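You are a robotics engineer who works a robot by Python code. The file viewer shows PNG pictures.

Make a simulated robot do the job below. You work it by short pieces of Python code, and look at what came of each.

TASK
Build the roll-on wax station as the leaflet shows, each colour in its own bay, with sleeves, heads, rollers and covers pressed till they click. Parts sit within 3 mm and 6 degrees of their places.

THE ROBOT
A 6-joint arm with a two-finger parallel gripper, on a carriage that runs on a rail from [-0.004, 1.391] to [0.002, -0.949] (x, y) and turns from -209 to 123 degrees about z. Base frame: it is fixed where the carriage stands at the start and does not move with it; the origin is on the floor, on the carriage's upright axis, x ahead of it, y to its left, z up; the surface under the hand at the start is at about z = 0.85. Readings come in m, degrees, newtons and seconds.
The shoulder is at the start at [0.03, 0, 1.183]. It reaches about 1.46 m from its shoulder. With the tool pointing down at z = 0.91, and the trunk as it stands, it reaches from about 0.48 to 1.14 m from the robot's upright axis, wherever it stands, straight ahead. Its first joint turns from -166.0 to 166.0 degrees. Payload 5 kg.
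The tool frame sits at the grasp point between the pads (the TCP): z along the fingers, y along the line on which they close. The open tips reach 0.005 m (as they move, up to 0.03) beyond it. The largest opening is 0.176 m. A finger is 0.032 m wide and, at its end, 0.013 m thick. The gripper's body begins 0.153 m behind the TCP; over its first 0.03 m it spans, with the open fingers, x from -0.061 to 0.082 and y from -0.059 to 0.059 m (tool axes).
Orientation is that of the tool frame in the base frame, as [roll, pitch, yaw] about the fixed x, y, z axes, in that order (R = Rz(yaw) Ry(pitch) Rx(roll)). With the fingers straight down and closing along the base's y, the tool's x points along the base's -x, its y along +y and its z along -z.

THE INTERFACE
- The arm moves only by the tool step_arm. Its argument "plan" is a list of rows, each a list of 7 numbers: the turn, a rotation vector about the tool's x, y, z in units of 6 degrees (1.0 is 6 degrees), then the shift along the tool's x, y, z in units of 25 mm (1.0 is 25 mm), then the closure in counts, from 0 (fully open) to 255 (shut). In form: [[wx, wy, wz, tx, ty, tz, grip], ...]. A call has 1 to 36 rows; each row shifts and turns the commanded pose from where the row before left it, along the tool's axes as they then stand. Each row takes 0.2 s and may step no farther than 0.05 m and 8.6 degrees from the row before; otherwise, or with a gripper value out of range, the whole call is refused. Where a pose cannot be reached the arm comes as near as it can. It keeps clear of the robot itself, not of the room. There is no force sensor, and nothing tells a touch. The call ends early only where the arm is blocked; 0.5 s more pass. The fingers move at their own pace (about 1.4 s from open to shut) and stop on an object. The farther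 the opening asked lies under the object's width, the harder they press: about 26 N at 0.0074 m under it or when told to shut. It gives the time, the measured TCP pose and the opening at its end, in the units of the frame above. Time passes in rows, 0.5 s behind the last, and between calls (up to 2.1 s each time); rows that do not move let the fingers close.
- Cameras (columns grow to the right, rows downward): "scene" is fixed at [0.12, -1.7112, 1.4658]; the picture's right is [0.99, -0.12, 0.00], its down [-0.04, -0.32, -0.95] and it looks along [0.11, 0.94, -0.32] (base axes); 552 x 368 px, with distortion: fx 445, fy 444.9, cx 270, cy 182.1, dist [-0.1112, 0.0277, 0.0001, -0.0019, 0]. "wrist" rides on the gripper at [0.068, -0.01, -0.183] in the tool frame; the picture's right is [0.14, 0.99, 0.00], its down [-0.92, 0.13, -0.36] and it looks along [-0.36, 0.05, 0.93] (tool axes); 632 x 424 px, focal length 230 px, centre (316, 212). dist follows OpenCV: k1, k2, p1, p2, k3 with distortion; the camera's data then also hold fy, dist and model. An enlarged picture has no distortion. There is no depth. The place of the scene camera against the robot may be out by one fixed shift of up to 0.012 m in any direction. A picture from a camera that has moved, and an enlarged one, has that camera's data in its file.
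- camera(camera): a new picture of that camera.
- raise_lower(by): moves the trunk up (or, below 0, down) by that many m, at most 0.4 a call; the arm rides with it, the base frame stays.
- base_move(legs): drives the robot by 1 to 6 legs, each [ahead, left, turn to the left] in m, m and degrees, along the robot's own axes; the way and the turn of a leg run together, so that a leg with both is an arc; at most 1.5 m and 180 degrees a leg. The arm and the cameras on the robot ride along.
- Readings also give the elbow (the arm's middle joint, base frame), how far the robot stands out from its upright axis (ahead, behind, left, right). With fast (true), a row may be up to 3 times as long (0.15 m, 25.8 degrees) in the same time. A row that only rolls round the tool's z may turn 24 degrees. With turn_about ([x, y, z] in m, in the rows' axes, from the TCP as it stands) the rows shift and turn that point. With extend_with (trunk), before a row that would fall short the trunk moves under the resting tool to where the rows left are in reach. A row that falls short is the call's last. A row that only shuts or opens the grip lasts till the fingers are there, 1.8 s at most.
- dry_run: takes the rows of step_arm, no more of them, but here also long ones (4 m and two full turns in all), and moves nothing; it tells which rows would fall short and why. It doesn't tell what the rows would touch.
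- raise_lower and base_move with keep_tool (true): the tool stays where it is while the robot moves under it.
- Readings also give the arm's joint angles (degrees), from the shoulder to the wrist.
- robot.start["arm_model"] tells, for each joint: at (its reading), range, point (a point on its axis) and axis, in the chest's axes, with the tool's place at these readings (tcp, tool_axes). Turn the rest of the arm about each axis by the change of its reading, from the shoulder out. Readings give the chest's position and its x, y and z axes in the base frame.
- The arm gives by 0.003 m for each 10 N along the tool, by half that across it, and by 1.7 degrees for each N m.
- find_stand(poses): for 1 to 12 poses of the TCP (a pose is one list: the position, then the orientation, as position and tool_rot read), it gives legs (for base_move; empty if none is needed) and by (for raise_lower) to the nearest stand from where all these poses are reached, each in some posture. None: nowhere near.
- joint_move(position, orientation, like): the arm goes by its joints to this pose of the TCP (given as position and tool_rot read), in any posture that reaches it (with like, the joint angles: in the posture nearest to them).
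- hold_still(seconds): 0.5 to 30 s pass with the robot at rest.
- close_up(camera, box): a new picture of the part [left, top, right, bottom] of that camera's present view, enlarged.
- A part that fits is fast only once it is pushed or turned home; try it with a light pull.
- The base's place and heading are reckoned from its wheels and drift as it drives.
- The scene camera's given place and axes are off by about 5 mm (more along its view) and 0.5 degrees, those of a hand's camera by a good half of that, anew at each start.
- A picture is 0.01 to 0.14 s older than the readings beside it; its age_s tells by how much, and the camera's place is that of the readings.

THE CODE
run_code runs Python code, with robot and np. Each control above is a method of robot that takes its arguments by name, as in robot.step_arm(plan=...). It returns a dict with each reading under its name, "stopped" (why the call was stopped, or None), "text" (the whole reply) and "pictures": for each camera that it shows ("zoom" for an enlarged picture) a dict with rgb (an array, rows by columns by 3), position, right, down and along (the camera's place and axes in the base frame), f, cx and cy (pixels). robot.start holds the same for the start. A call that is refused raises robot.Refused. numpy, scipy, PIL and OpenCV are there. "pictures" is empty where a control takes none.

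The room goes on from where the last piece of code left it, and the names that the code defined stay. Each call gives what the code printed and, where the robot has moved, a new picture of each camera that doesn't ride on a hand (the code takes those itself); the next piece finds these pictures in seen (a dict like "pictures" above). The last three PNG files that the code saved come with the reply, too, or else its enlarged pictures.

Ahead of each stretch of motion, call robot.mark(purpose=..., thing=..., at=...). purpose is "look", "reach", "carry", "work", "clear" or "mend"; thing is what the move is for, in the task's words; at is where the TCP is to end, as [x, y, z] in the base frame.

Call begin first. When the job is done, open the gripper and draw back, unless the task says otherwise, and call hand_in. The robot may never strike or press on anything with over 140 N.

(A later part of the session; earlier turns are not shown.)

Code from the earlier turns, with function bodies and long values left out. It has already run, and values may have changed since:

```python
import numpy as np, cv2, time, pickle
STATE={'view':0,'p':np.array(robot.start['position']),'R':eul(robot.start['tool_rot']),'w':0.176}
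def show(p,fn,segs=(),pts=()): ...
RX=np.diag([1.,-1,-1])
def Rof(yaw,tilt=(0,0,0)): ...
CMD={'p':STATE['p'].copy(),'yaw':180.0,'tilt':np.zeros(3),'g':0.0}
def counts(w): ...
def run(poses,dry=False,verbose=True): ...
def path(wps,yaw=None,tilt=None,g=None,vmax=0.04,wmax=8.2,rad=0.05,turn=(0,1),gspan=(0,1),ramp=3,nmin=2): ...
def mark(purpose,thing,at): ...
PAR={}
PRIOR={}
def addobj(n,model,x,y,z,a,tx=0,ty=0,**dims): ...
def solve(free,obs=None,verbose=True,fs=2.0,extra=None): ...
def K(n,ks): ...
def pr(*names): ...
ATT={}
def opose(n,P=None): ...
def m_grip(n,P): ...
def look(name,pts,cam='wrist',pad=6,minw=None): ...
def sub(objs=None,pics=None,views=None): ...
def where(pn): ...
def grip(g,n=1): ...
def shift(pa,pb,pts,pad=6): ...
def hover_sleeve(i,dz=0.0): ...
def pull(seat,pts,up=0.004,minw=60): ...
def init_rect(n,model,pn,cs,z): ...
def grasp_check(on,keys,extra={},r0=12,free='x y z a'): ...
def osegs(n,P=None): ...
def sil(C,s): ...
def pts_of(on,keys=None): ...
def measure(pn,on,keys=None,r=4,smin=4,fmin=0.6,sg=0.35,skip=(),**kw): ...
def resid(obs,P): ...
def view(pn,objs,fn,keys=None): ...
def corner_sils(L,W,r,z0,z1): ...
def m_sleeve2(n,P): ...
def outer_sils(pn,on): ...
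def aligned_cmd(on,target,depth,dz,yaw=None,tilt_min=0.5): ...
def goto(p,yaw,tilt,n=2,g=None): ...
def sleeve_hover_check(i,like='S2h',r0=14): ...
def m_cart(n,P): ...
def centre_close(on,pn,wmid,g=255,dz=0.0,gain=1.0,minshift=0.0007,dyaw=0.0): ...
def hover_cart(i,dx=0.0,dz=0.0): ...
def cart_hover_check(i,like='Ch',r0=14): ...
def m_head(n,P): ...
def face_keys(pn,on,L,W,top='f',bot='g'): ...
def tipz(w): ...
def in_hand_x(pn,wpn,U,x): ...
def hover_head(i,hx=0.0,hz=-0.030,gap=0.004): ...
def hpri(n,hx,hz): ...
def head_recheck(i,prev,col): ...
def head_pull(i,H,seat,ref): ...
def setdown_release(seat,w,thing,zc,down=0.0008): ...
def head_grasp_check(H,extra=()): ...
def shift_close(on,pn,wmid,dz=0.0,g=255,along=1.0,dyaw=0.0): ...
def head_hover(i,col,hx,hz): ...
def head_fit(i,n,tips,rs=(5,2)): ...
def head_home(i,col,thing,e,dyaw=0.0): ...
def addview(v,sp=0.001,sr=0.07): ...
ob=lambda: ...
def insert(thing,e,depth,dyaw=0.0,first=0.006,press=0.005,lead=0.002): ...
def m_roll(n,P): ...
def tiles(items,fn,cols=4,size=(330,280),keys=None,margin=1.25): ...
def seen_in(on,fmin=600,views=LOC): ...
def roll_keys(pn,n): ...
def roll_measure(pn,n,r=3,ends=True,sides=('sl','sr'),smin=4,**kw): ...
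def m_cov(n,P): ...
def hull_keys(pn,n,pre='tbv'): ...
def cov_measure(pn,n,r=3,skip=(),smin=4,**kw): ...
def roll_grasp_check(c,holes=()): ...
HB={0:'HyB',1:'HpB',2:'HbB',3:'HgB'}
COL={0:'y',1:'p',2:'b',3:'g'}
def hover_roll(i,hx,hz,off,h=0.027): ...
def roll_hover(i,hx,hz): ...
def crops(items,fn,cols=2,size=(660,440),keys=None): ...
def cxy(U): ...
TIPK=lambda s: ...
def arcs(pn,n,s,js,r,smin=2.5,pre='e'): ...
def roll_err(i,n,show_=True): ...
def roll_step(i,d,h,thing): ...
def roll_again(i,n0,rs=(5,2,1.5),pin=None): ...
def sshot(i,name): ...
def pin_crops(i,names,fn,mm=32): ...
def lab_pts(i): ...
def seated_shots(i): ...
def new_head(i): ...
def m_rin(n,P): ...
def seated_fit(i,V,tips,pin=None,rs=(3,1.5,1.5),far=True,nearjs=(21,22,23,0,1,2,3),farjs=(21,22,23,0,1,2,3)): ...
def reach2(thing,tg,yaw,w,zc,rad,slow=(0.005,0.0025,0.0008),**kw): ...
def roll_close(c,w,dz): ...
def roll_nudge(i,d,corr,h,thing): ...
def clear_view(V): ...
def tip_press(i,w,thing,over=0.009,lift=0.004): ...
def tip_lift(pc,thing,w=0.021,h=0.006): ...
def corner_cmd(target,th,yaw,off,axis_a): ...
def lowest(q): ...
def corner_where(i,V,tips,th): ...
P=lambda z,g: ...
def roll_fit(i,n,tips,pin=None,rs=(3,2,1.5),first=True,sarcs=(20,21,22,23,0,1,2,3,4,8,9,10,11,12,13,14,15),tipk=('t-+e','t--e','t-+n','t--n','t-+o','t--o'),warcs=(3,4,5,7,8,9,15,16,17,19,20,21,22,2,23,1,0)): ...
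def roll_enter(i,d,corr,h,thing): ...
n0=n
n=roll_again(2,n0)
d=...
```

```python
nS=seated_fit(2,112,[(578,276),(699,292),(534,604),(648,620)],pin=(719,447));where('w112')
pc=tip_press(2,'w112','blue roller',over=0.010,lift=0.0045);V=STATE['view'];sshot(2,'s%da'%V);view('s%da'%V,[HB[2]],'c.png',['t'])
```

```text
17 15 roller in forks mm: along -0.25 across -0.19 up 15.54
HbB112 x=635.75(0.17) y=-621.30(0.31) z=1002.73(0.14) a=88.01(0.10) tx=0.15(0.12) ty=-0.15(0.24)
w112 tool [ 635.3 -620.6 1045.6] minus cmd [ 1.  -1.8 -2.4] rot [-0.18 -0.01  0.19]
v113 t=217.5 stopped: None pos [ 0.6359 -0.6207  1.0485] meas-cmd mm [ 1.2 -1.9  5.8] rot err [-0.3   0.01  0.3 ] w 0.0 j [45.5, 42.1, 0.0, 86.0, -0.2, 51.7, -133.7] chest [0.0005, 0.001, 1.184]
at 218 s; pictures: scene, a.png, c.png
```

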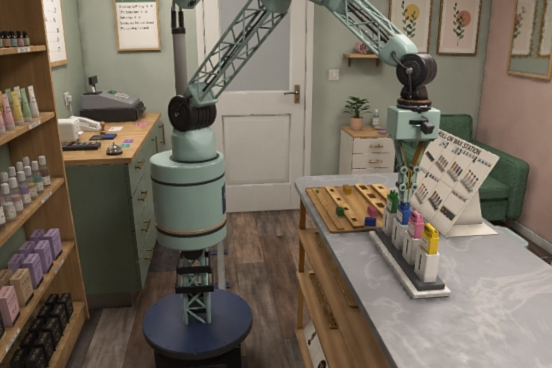

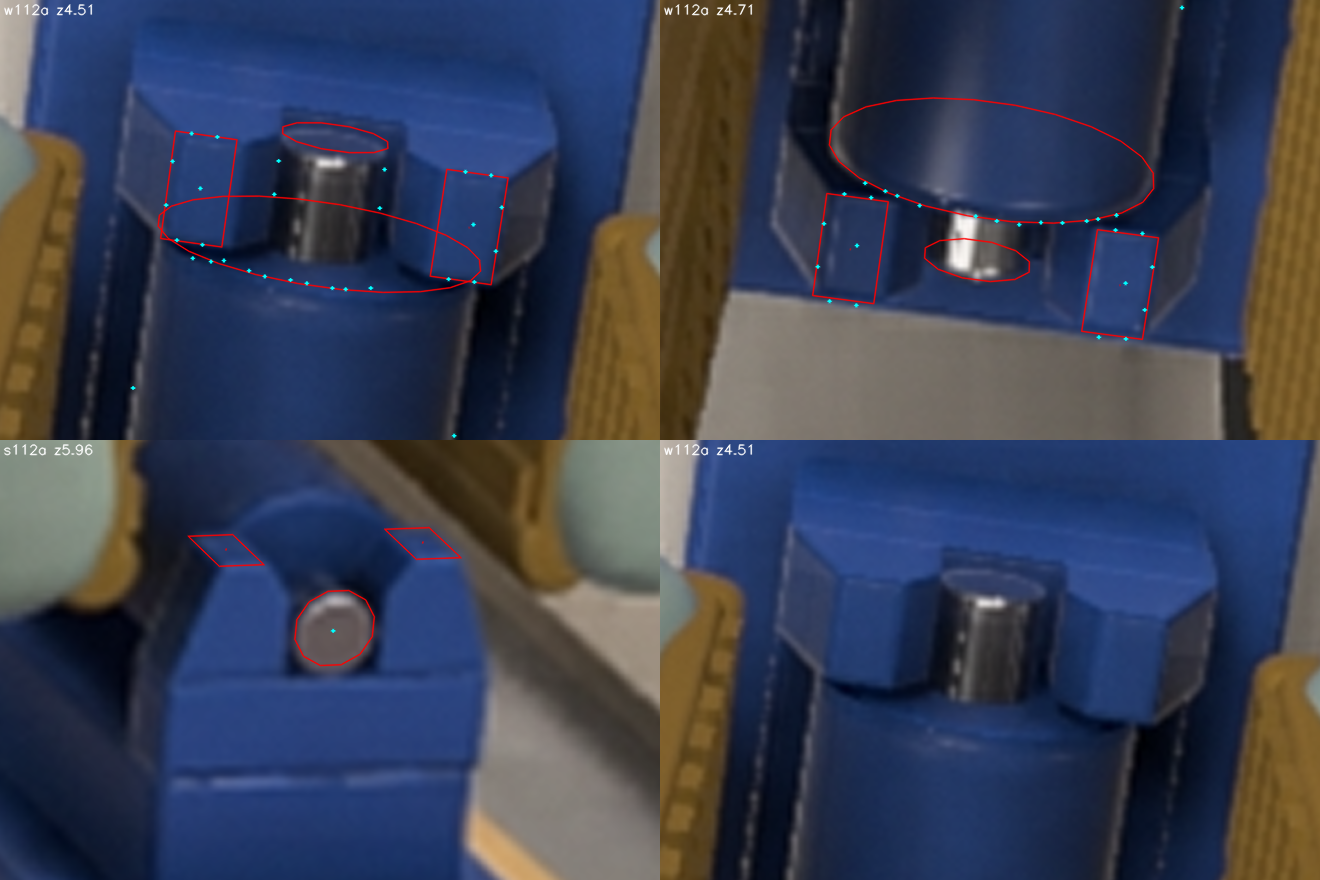

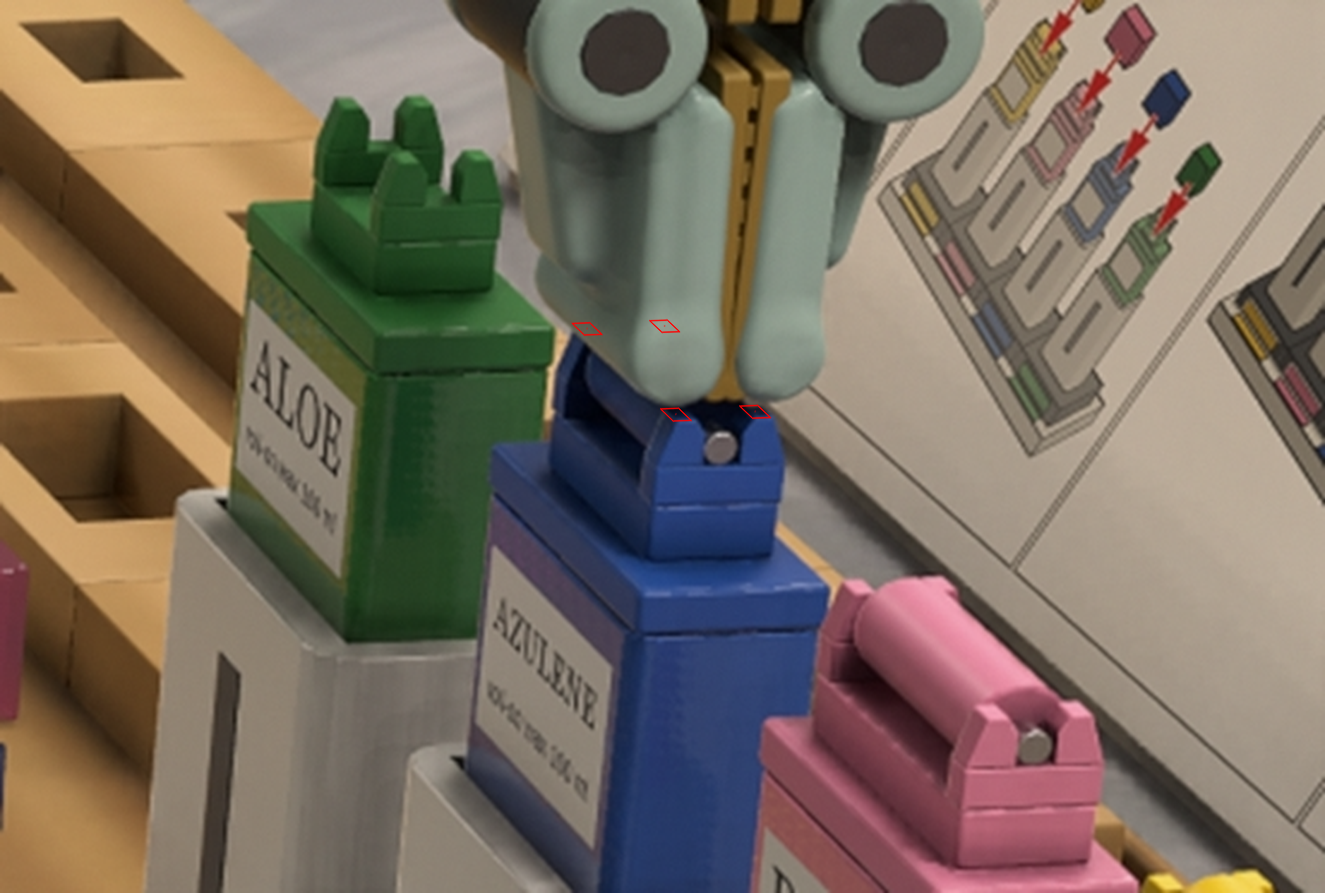

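```python
tip_lift(pc,'blue roller',h=0.004);V=seated_shots(2)
```

```text
v114 t=218.8 stopped: None pos [ 0.6366 -0.6196  1.0555] meas-cmd mm [ 1.9 -0.8 -1.2] rot err [-0.2   0.11  0.3 ] w 0.0208 j [45.6, 41.6, 0.0, 85.7, -0.2, 52.6, -133.7] chest [0.0009, 0.0006, 1.1838]
at 219 s; pictures: scene, b.png, c.png
```

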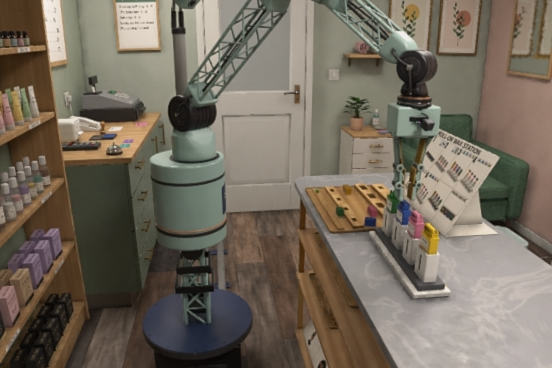

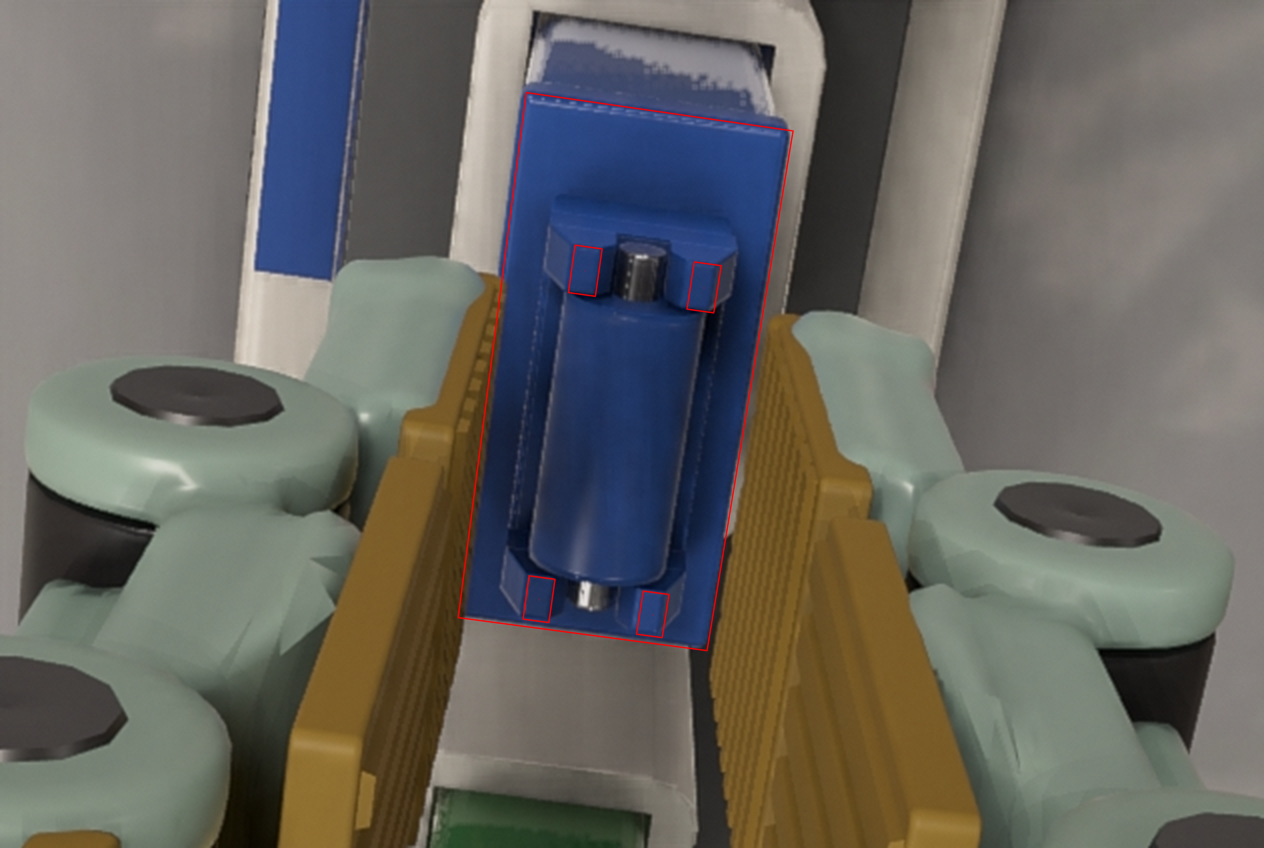

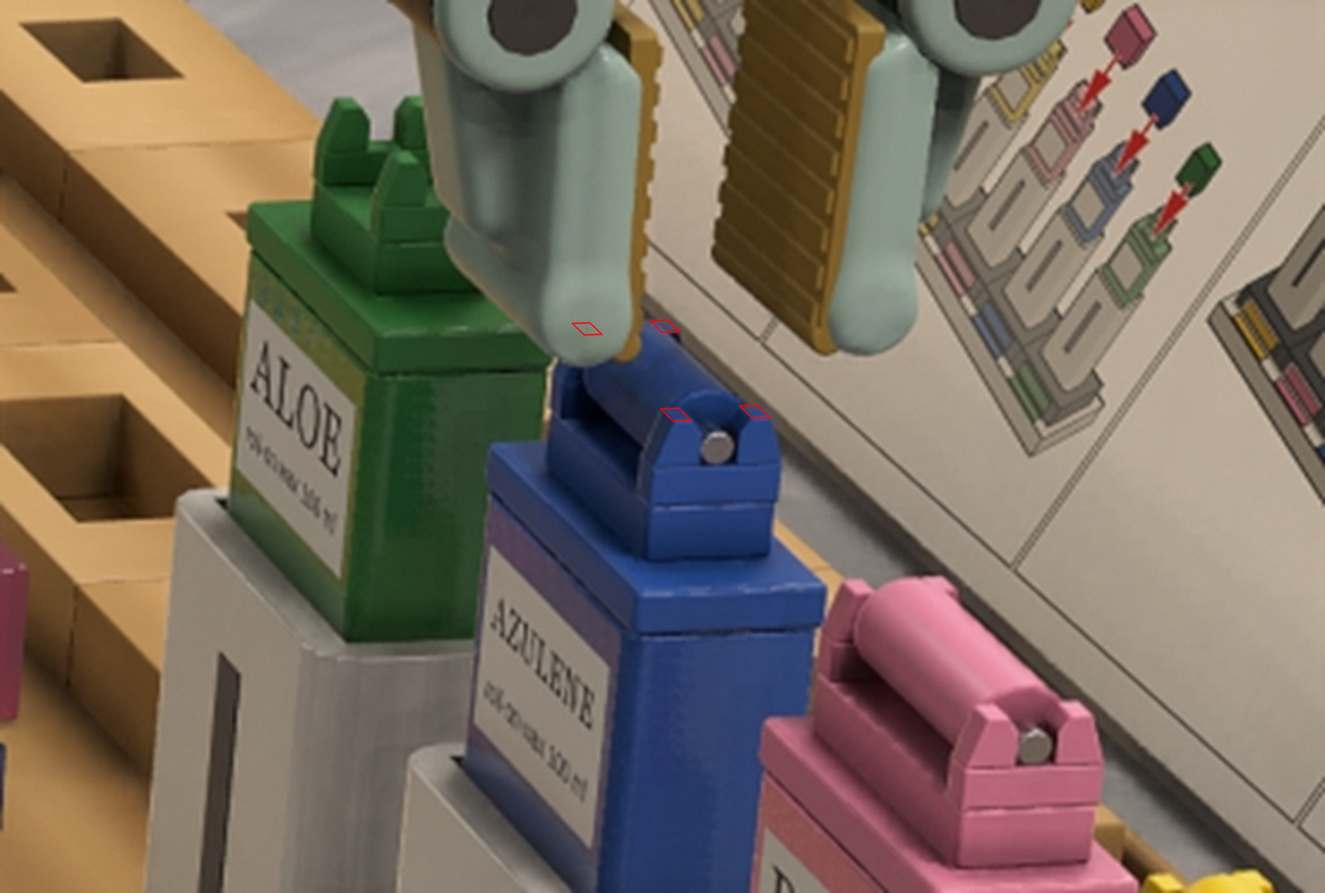

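```python
Hpre=HB[2];nS=seated_fit(2,114,[(582,269),(702,285),(537,597),(651,613)],pin=(716.5,447))
it=[]
for H_,pn in[(Hpre,'w112a'),(HB[2],'w114a'),('HpB101','w101a'),('HpB103','w103a')]:
    t,R=opose(H_);L=PAR['Lb.'+H_[1]]/2
    it+=[(pn,[],t+R@[-L+0.002,0,0.016],12,[]),(pn,[],t+R@[L-0.002,0,0.016],12,[]),('s'+pn[1:],[],t+R@[-L,0,0.015],14,[])]
crops(it,'b.png',cols=3,size=(440,260))
```

```text
17 17 roller in forks mm: along -0.15 across 0.07 up 15.45
HbB114 x=636.05(0.10) y=-620.80(0.08) z=1002.53(0.08) a=87.89(0.10) tx=0.10(0.11) ty=-0.22(0.24)
at 219 s; pictures: a.png, b.png
```

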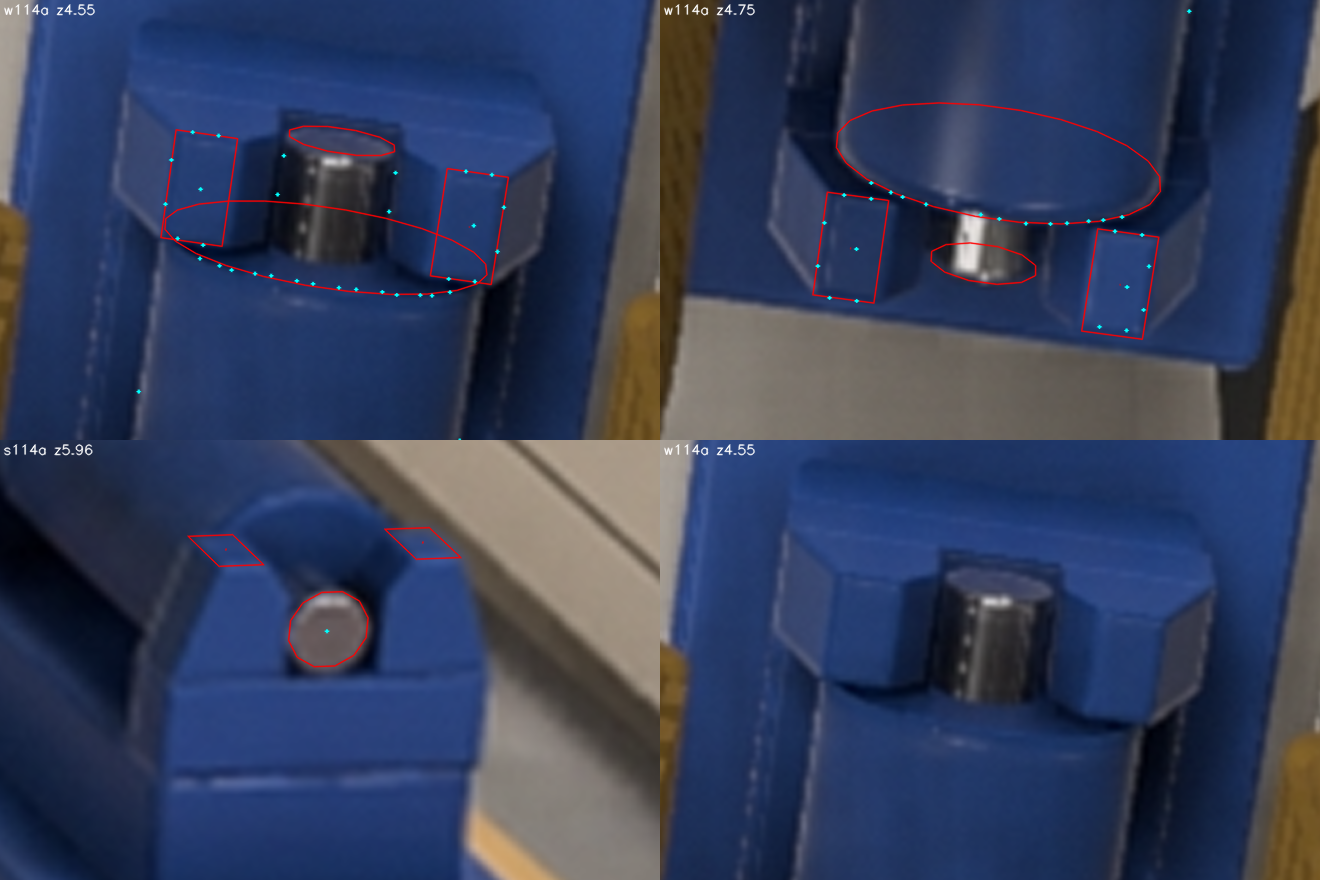

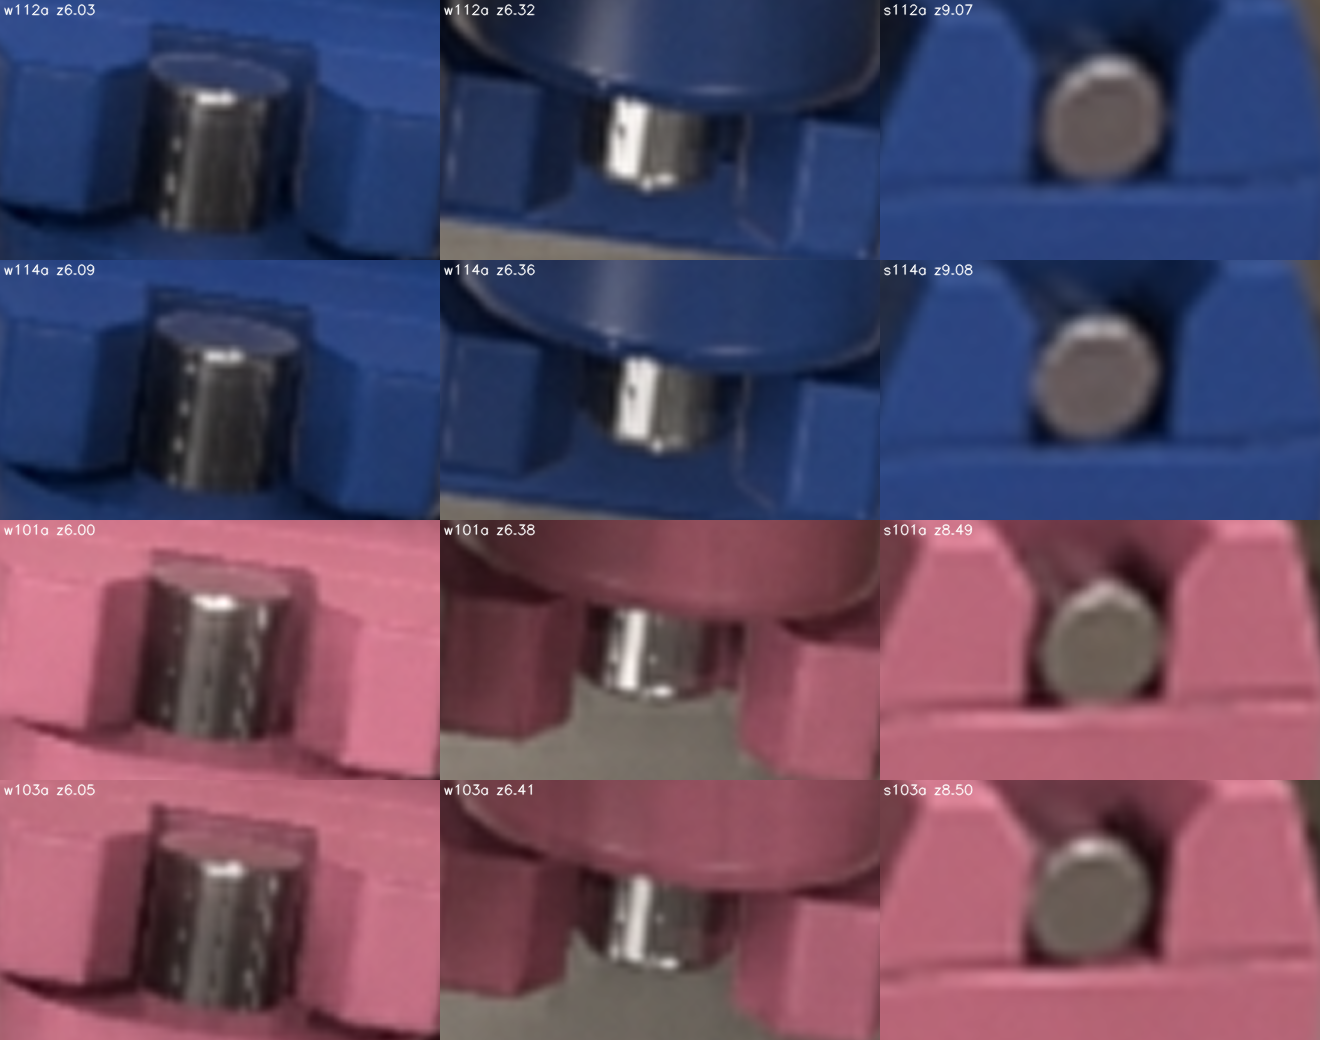

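```python
where('w114')
def lean_in(i,th,along,up,off,thing,go=True):
    t,R=opose(HB[i]);tg,tl=corner_cmd(t+R@[along,0,up],th,268,off,PAR[HB[i]+'.a'])
    pl=path([tg+[0,0,0.013],tg+[0,0,0.003]],tilt=tl,rad=0.008,turn=(0,0.68),vmax=0.008,ramp=1)+[(tg+[0,0,s],268,tl,CMD['g']) for s in(0.001,0)]
    for q in pl:
        Rh=Rof(q[1],q[2])@RX;print([((R.T@(q[0]+off+Rh@np.array([s*PAR['G.hw'],0,-tipz(0.021)])-t))*1000).round(1).tolist() for s in(1,-1)],np.round(q[2][0],1))
    txt=run(pl,dry=True);print(txt)
    if go and txt=='every row is in reach':
        mark('reach',thing,tg);run(pl);V=seated_shots(i);addobj('Gn',m_grip,0,0,0,0,w=STATE['w'],tip=tipz(STATE['w'])+0.0004);ATT['Gn']='w%d'%V;view('s%da'%V,[HB[i],'Gn'],'c.png',['t-','t+','tip','side']);return V
V=lean_in(2,28,-0.0056,0.0110,np.array([0.0013,-0.0014,-0.0005]),'blue roller')
```

```text
w114 tool [ 636.1 -619.9 1055.6] minus cmd [ 1.4 -1.1 -1.1] rot [-0.21  0.08  0.19]
[[-13.6, -0.1, 24.0], [17.6, -0.0, 28.4]] 8.0
[[-11.1, -0.0, 22.0], [19.2, -0.0, 30.8]] 16.2
[[-7.1, -0.0, 19.2], [21.6, -0.0, 32.2]] 24.4
[[-5.2, -0.0, 13.2], [22.7, -0.0, 27.9]] 28.0
[[-5.2, -0.0, 11.2], [22.7, 0.0, 25.9]] 28.0
[[-5.2, 0.0, 10.2], [22.7, 0.0, 24.9]] 28.0
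every row is in reach
v115 t=220.3 stopped: None pos [ 0.6367 -0.6254  1.0445] meas-cmd mm [ 2.2 -1.2 -1.6] rot err [-0.   -0.03  0.47] w 0.0208 j [52.4, 54.1, 0.0, 64.9, 17.4, 83.7, -146.3] chest [0.001, 0.0006, 1.1838]
at 220 s; pictures: scene, b.png, c.png
```

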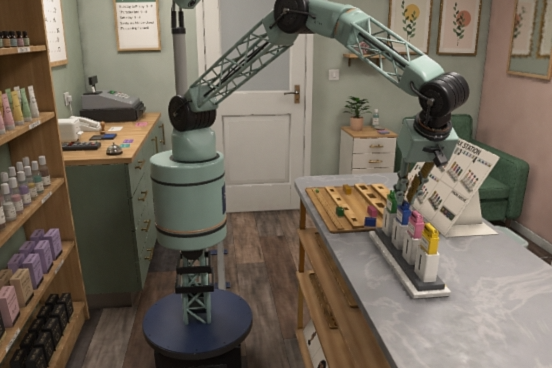

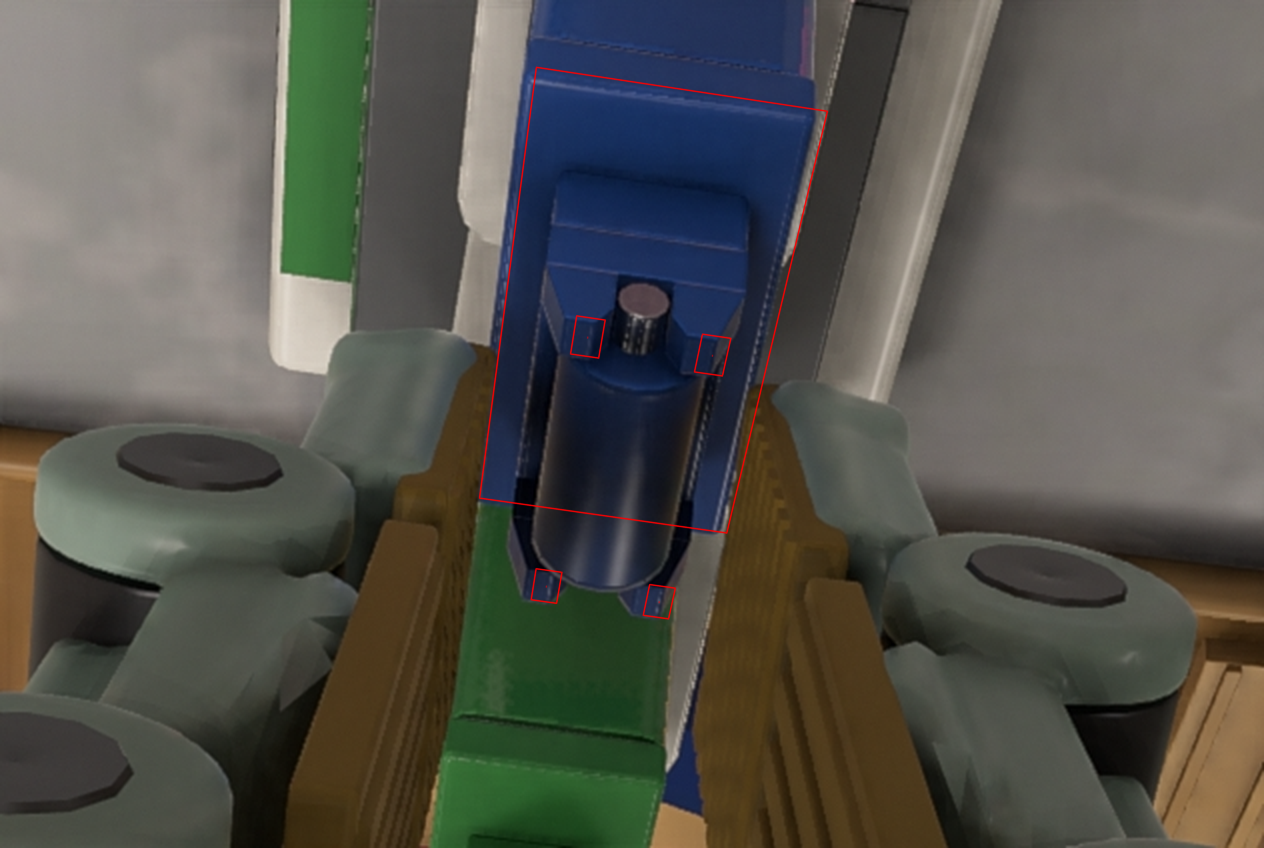

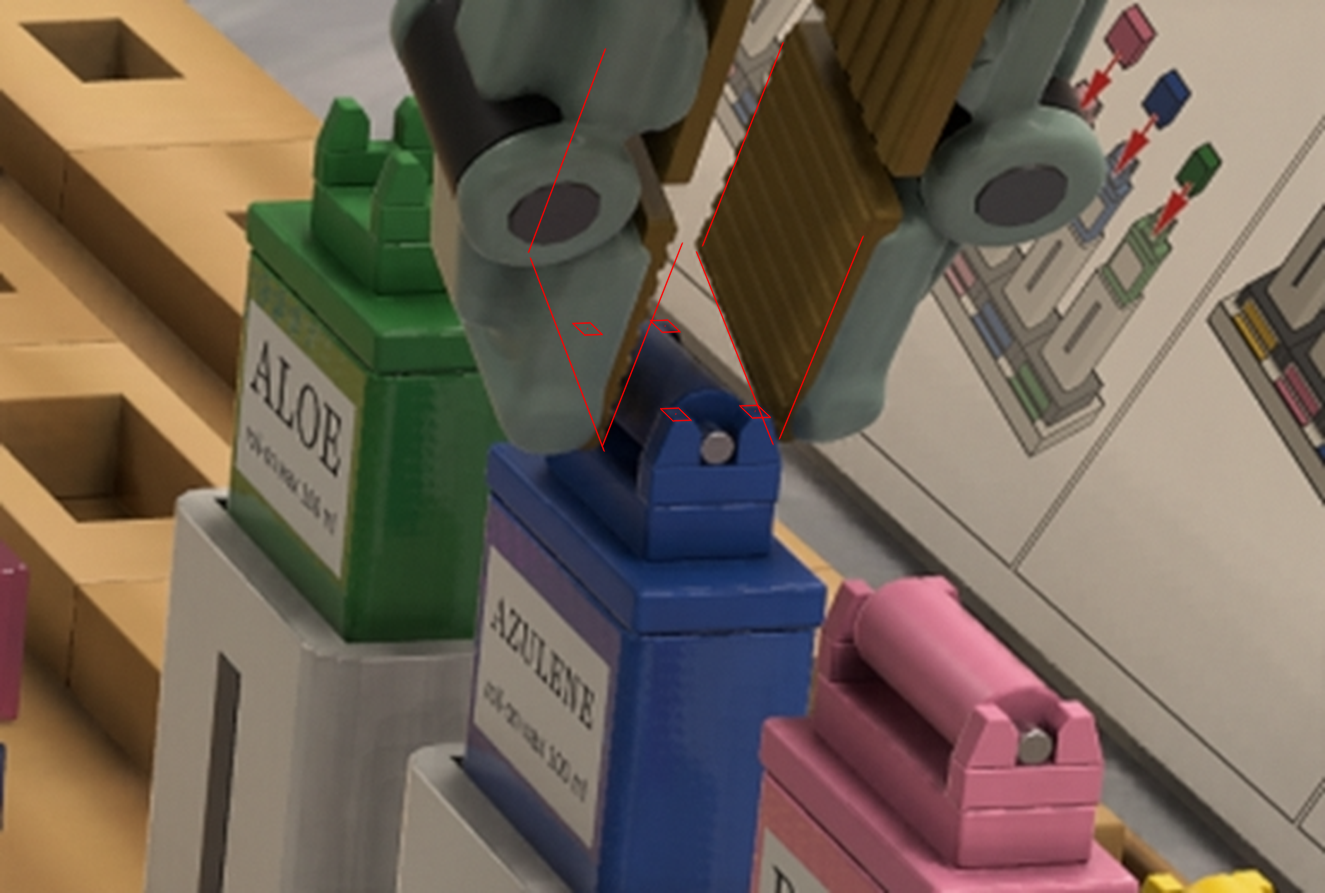

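```python
cc=corner_where(2,115,[(578,338),(702,354),(538,585),(650,600)],28)
def corner_clear(i,cc,th):
    g=PAR['Lr.'+COL[i]]/2+0.0005;T=np.tan(np.radians(th));far=cc[2]+(g-cc[0])*T-0.0192;near=cc[2]+(g+cc[0])/T-0.0192
    print('pad over the prong tips mm: far %.1f near %.1f; corner under the axis %.1f'%(far*1000,near*1000,15.3-cc[2]*1000));return min(far,near)>-0.0002 and cc[2]<0.0128
def corner_pull(i,thing,ref,up=0.0028):
    p0=CMD['p'].copy();mark('work',thing,p0+[0,0,up]);P=lambda z,g:(p0+[0,0,z],CMD['yaw'],CMD['tilt'].copy(),float(g))
    run([P(0,255),P(0.0012,255),P(up,255)]);V=STATE['view'];sshot(i,'s%da'%V)
    s=shift(ref,'s%da'%V,lab_pts(i),pad=2);print('label',s);show('s%da'%V,'c.png')
    t=opose(HB[i])[0];look('w%da'%V,np.array([t+[x,y,z] for x in(-.012,.012) for y in(-.026,.026) for z in(0,0.028)]));show('w%da'%V,'b.png');return p0
if corner_clear(2,cc,28): p0=corner_pull(2,'blue roller','s115a')
```

```text
n 17 median px 0.32 rms 0.61 bad []
w115 tool [ 636.1 -625.2 1045.1] minus cmd [ 1.6 -1.  -1.1] rot [ 0.01 -0.12  0.41]
low corner when shut (along, across, up) [-5.1 -0.3 10.4] other [22.7 -0.1 25.2]
pad over the prong tips mm: far 0.6 near 5.0; corner under the axis 4.9
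v116 t=221.6 stopped: None pos [ 0.6361 -0.6255  1.0477] meas-cmd mm [ 1.6 -1.3 -1.2] rot err [-0.1   0.06  0.51] w 0.0121 j [52.4, 54.0, 0.0, 64.8, 17.4, 83.8, -146.2] chest [0.0009, 0.0006, 1.1838]
label (array([0.54, 2.24]), 0.93)
at 222 s; pictures: scene, c.png, b.png
```

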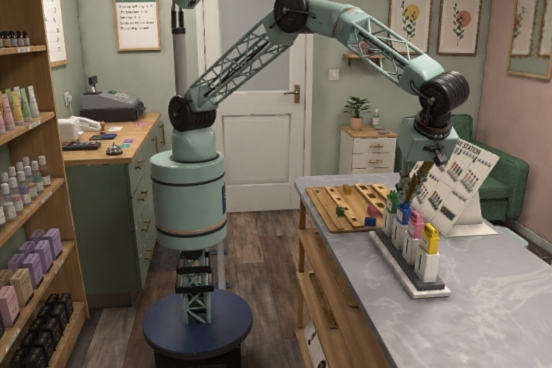

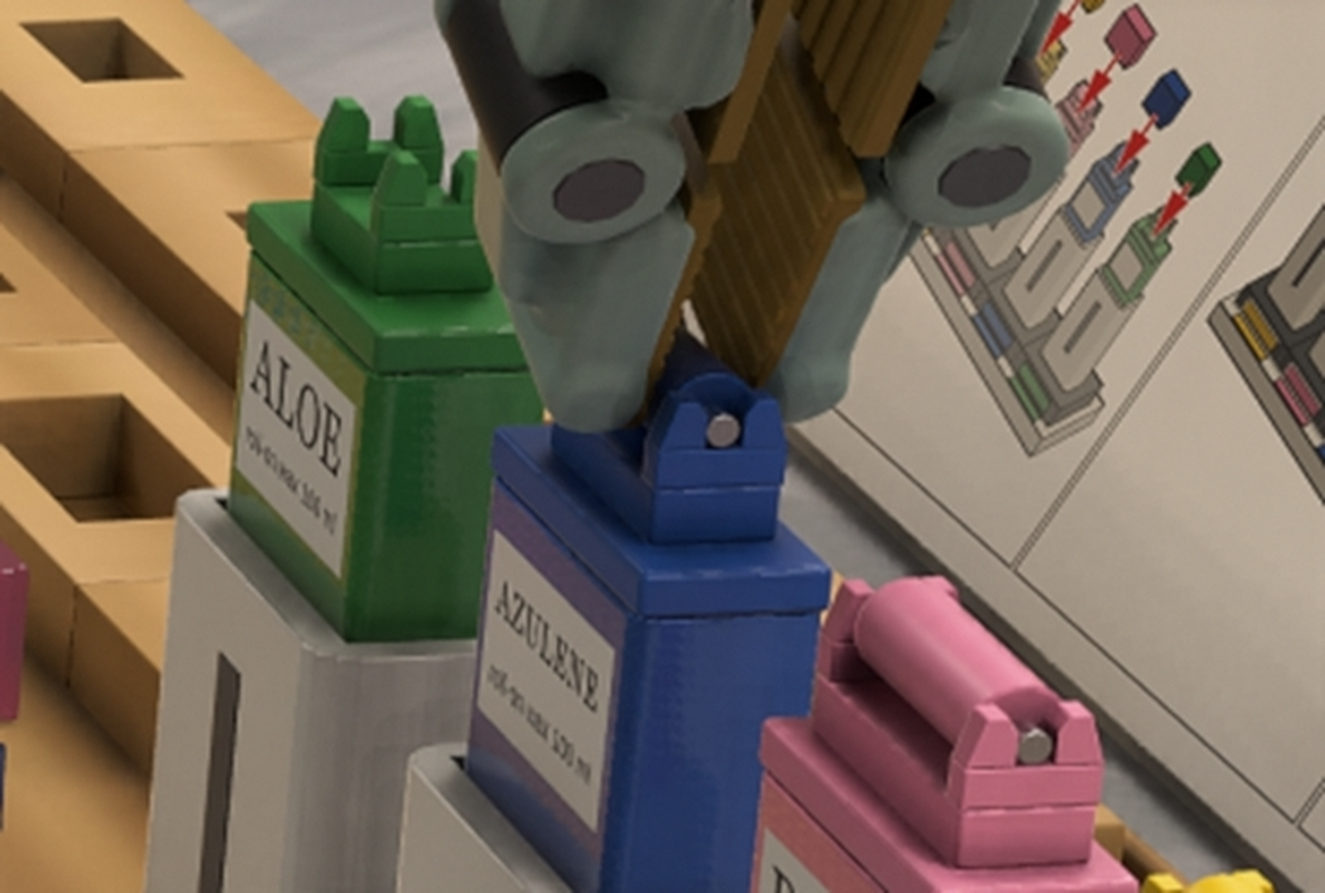

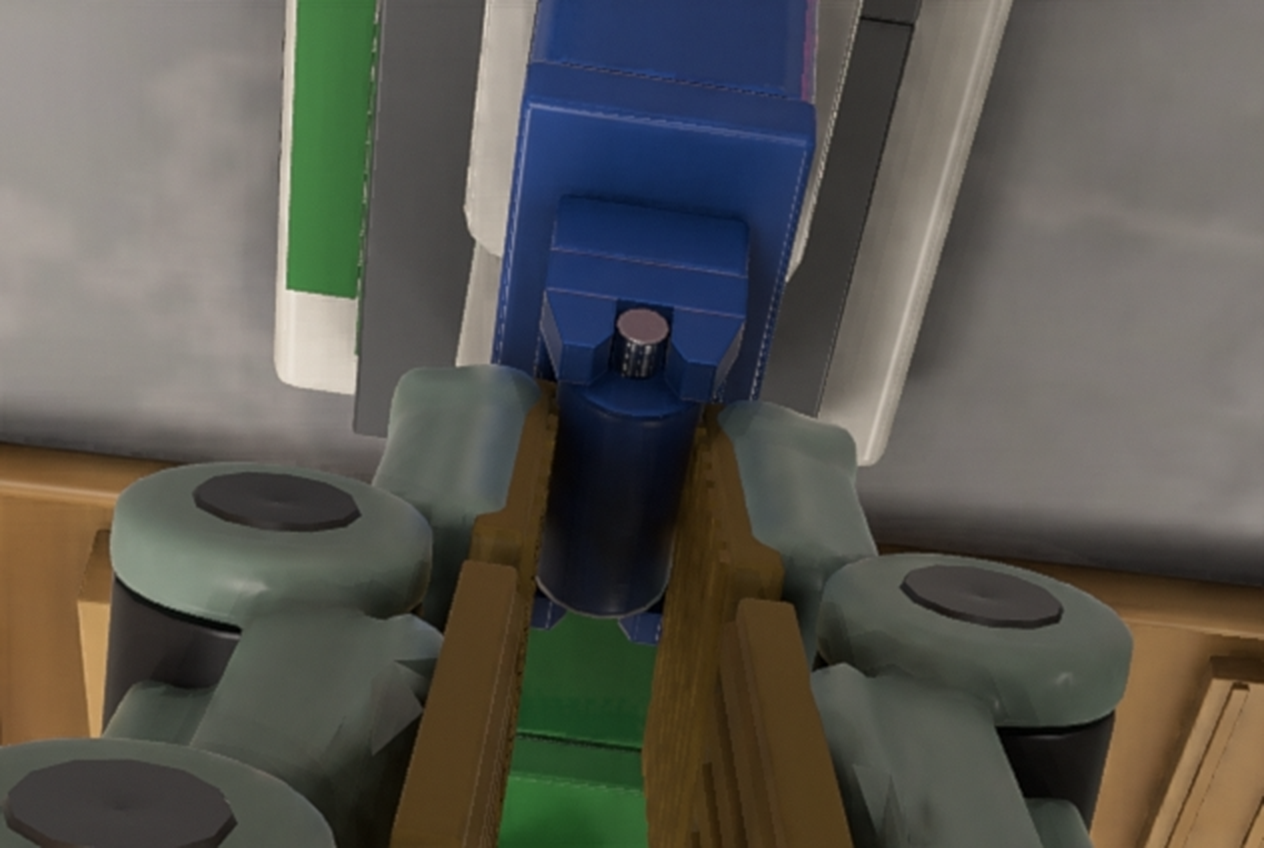

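```python
def corner_letgo(i,p0,thing,ref):
    P=lambda z,g:(p0+[0,0,z],CMD['yaw'],CMD['tilt'].copy(),float(g));mark('clear',thing,[*p0[:2],1.075])
    run([P(0.0008,255),P(-0.0008,255),P(-0.0008,255),P(-0.0008,counts(0.021))]);V=STATE['view'];sshot(i,'s%da'%V);print('label',shift(ref,'s%da'%V,lab_pts(i),pad=2))
corner_letgo(2,p0,'blue roller','s115a')
t=opose('Rg')[0];tg=t+[0,0.0065,-0.0025+tipz(0.021)]-np.array([-0.0006,-0.002,-0.0007])
reach2('green roller',tg,270.0,0.021,1.075,rad=(0.012,0.11),slow=(0.004,0.001),turn=(0.06,0.6))
roll_grasp_check('g',['h3'])
```

```text
v117 t=222.6 stopped: None pos [ 0.637  -0.6255  1.0436] meas-cmd mm [ 2.5 -1.3 -1.7] rot err [0.   0.05 0.61] w 0.0207 j [52.4, 54.2, 0.0, 64.9, 17.4, 83.6, -146.3] chest [0.0009, 0.0006, 1.1838]
label (array([-0.24,  0.04]), 0.92)
v118 t=227.5 stopped: None pos [ 0.5099 -0.0758  0.8932] meas-cmd mm [-0.4 -1.4 -2.2] rot err [ 0.2 -0.1  0.5] w 0.0207 j [9.0, 34.5, 0.0, 141.2, 0.8, 4.2, -100.3] chest [0.0009, 0.0006, 1.1838]
n 19 median px 0.4 rms 0.72 bad []
15 ['sl', 'sr']
w118 tool [509.6 -76.4 895.2] minus cmd [-0.7 -2.1 -0.2] rot [ 0.1  -0.11  0.48]
Rg in hand frame mm [  6.5  -0.  -26.9] yaw 179.65 tilt [-0.11 -0.1 ]
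at 228 s; pictures: scene, b.png, a.png, c.png
```

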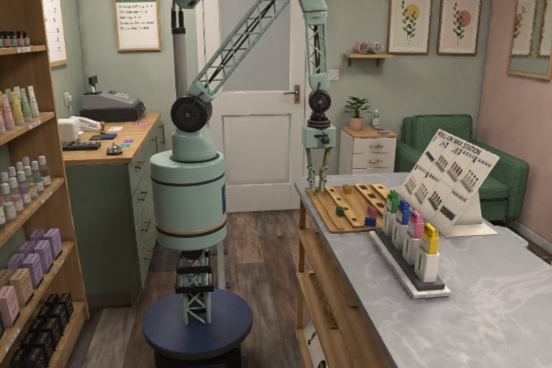

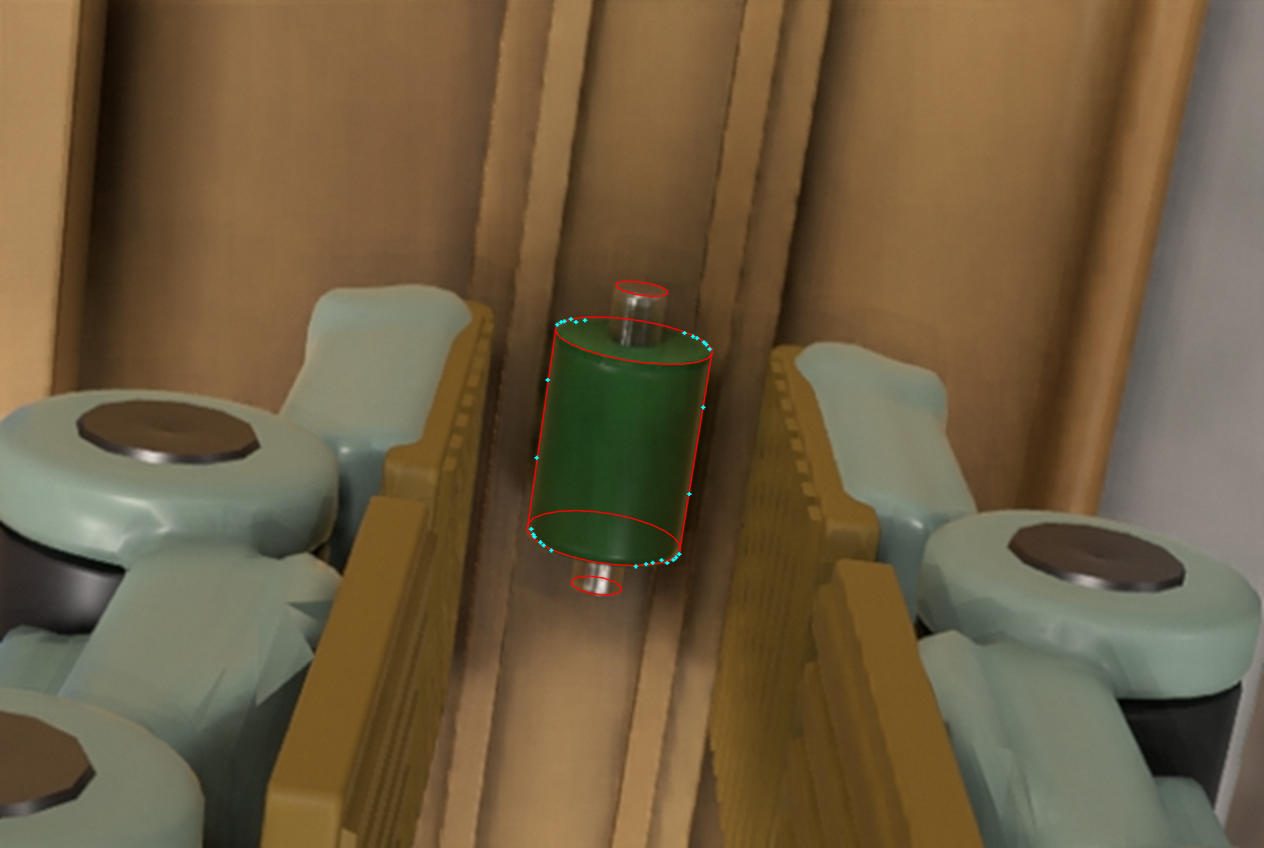

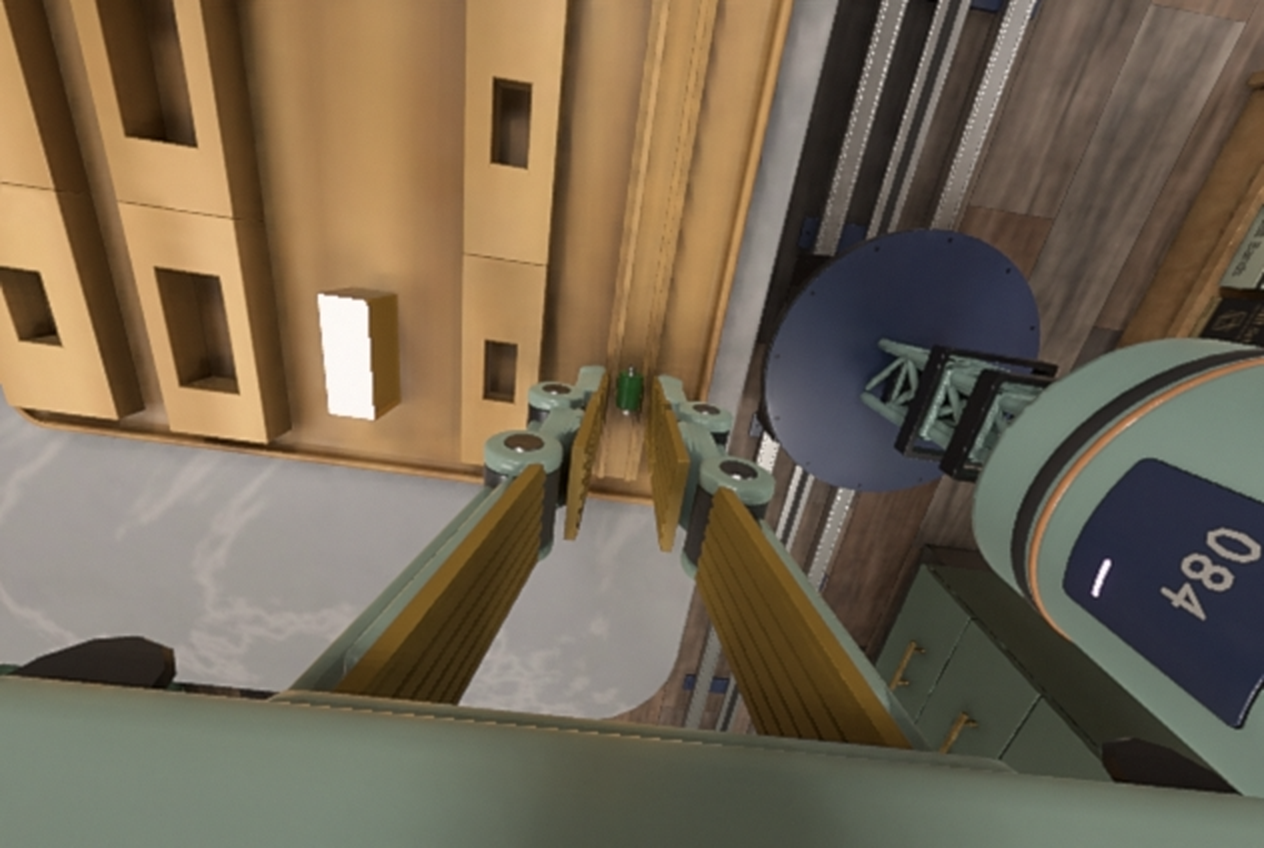

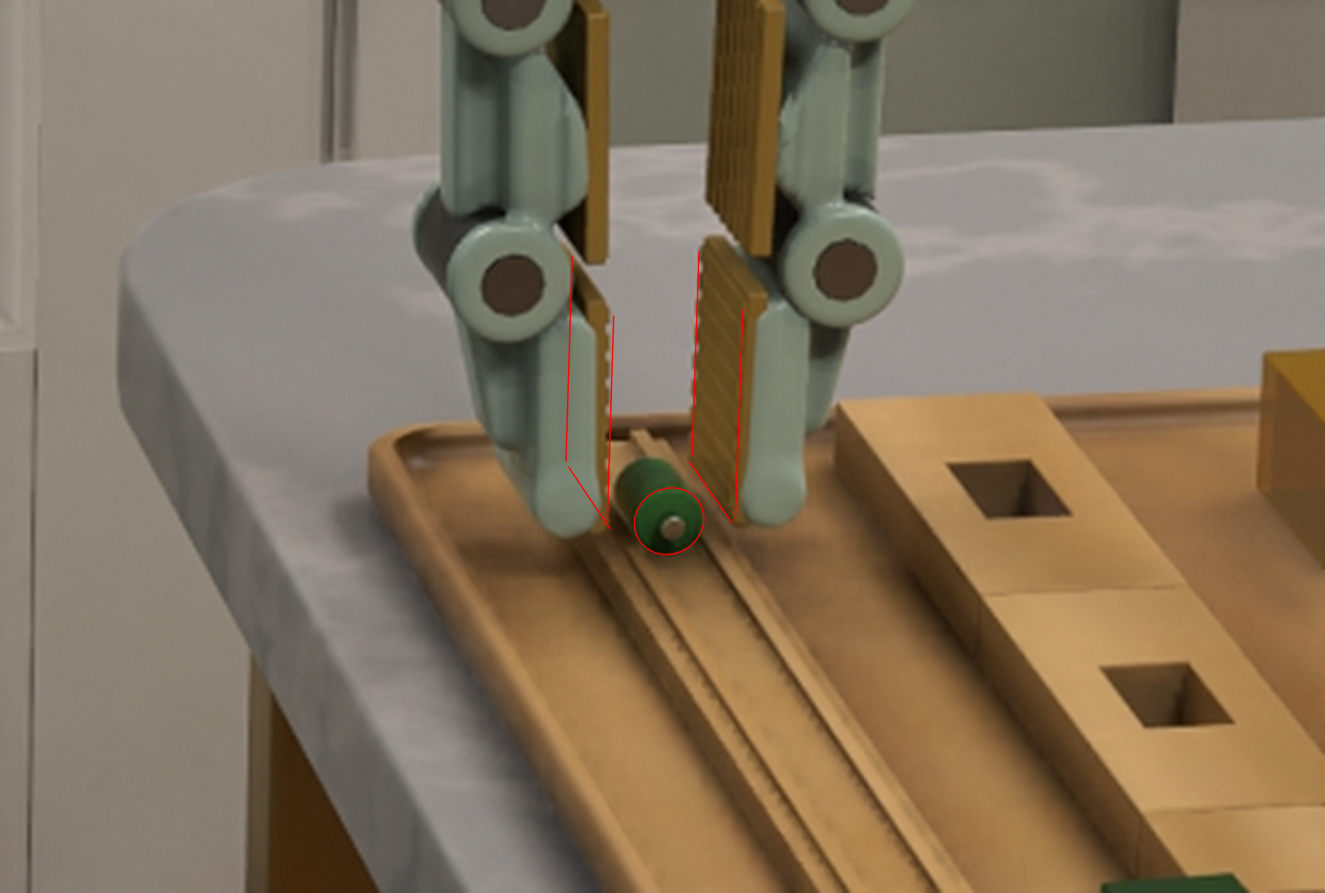

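```python
look('w118y',pts_of('Vy',['t','b']))
roll_close('g','w118',-0.0008)
H='HgB';PRIOR[H+'.tx']=(0,0.3);PRIOR[H+'.ty']=(0,0.3);PRIOR[H+'.z']=(1.0025,0.0002)
for k,s in dict(x=0.0006,y=0.0006,a=0.4).items(): PRIOR[H+'.'+k]=(PAR[H+'.'+k],s)
for rr in(4,2):
    m=measure('w115a',H,['g-l'],r=rr*1.5,smin=2)+measure('s113a',H,['f-l','g-l','g+w','v-l','v-w'],r=rr,smin=2,minlen=4)
    solve(K(H,'x y z a'),sub([H]),verbose=rr<3)
print(m);pr(H);t,R=opose(H)
crops([('w115a',[H],t+R@[-0.025,0,0],40,['f','g-l']),('s113a',[H],t+R@[-0.01,0,0.01],70,['f','g','t']),('w109g',[H],t+R@[-0.0,0,0.01],70,['f','g-l','t'])],'b.png')
```

```text
v119 t=228.6 stopped: None pos [ 0.5095 -0.077   0.8933] meas-cmd mm [-0.9 -2.6 -1.3] rot err [ 0.2 -0.1  0.5] w 0.012 j [9.0, 34.6, 0.0, 141.3, 0.8, 4.1, -100.3] chest [0.0009, 0.0006, 1.1838]
n 6 median px 0.15 rms 0.26 bad []
['g-l', 'f-l', 'g+w', 'g-l', 'v-l', 'v-w']
HgB x=638.33(0.13) y=-533.25(0.18) z=1002.57(0.11) a=87.80(0.20) tx=0.00 ty=0.00
at 229 s; pictures: scene, c.png, a.png, b.png
```

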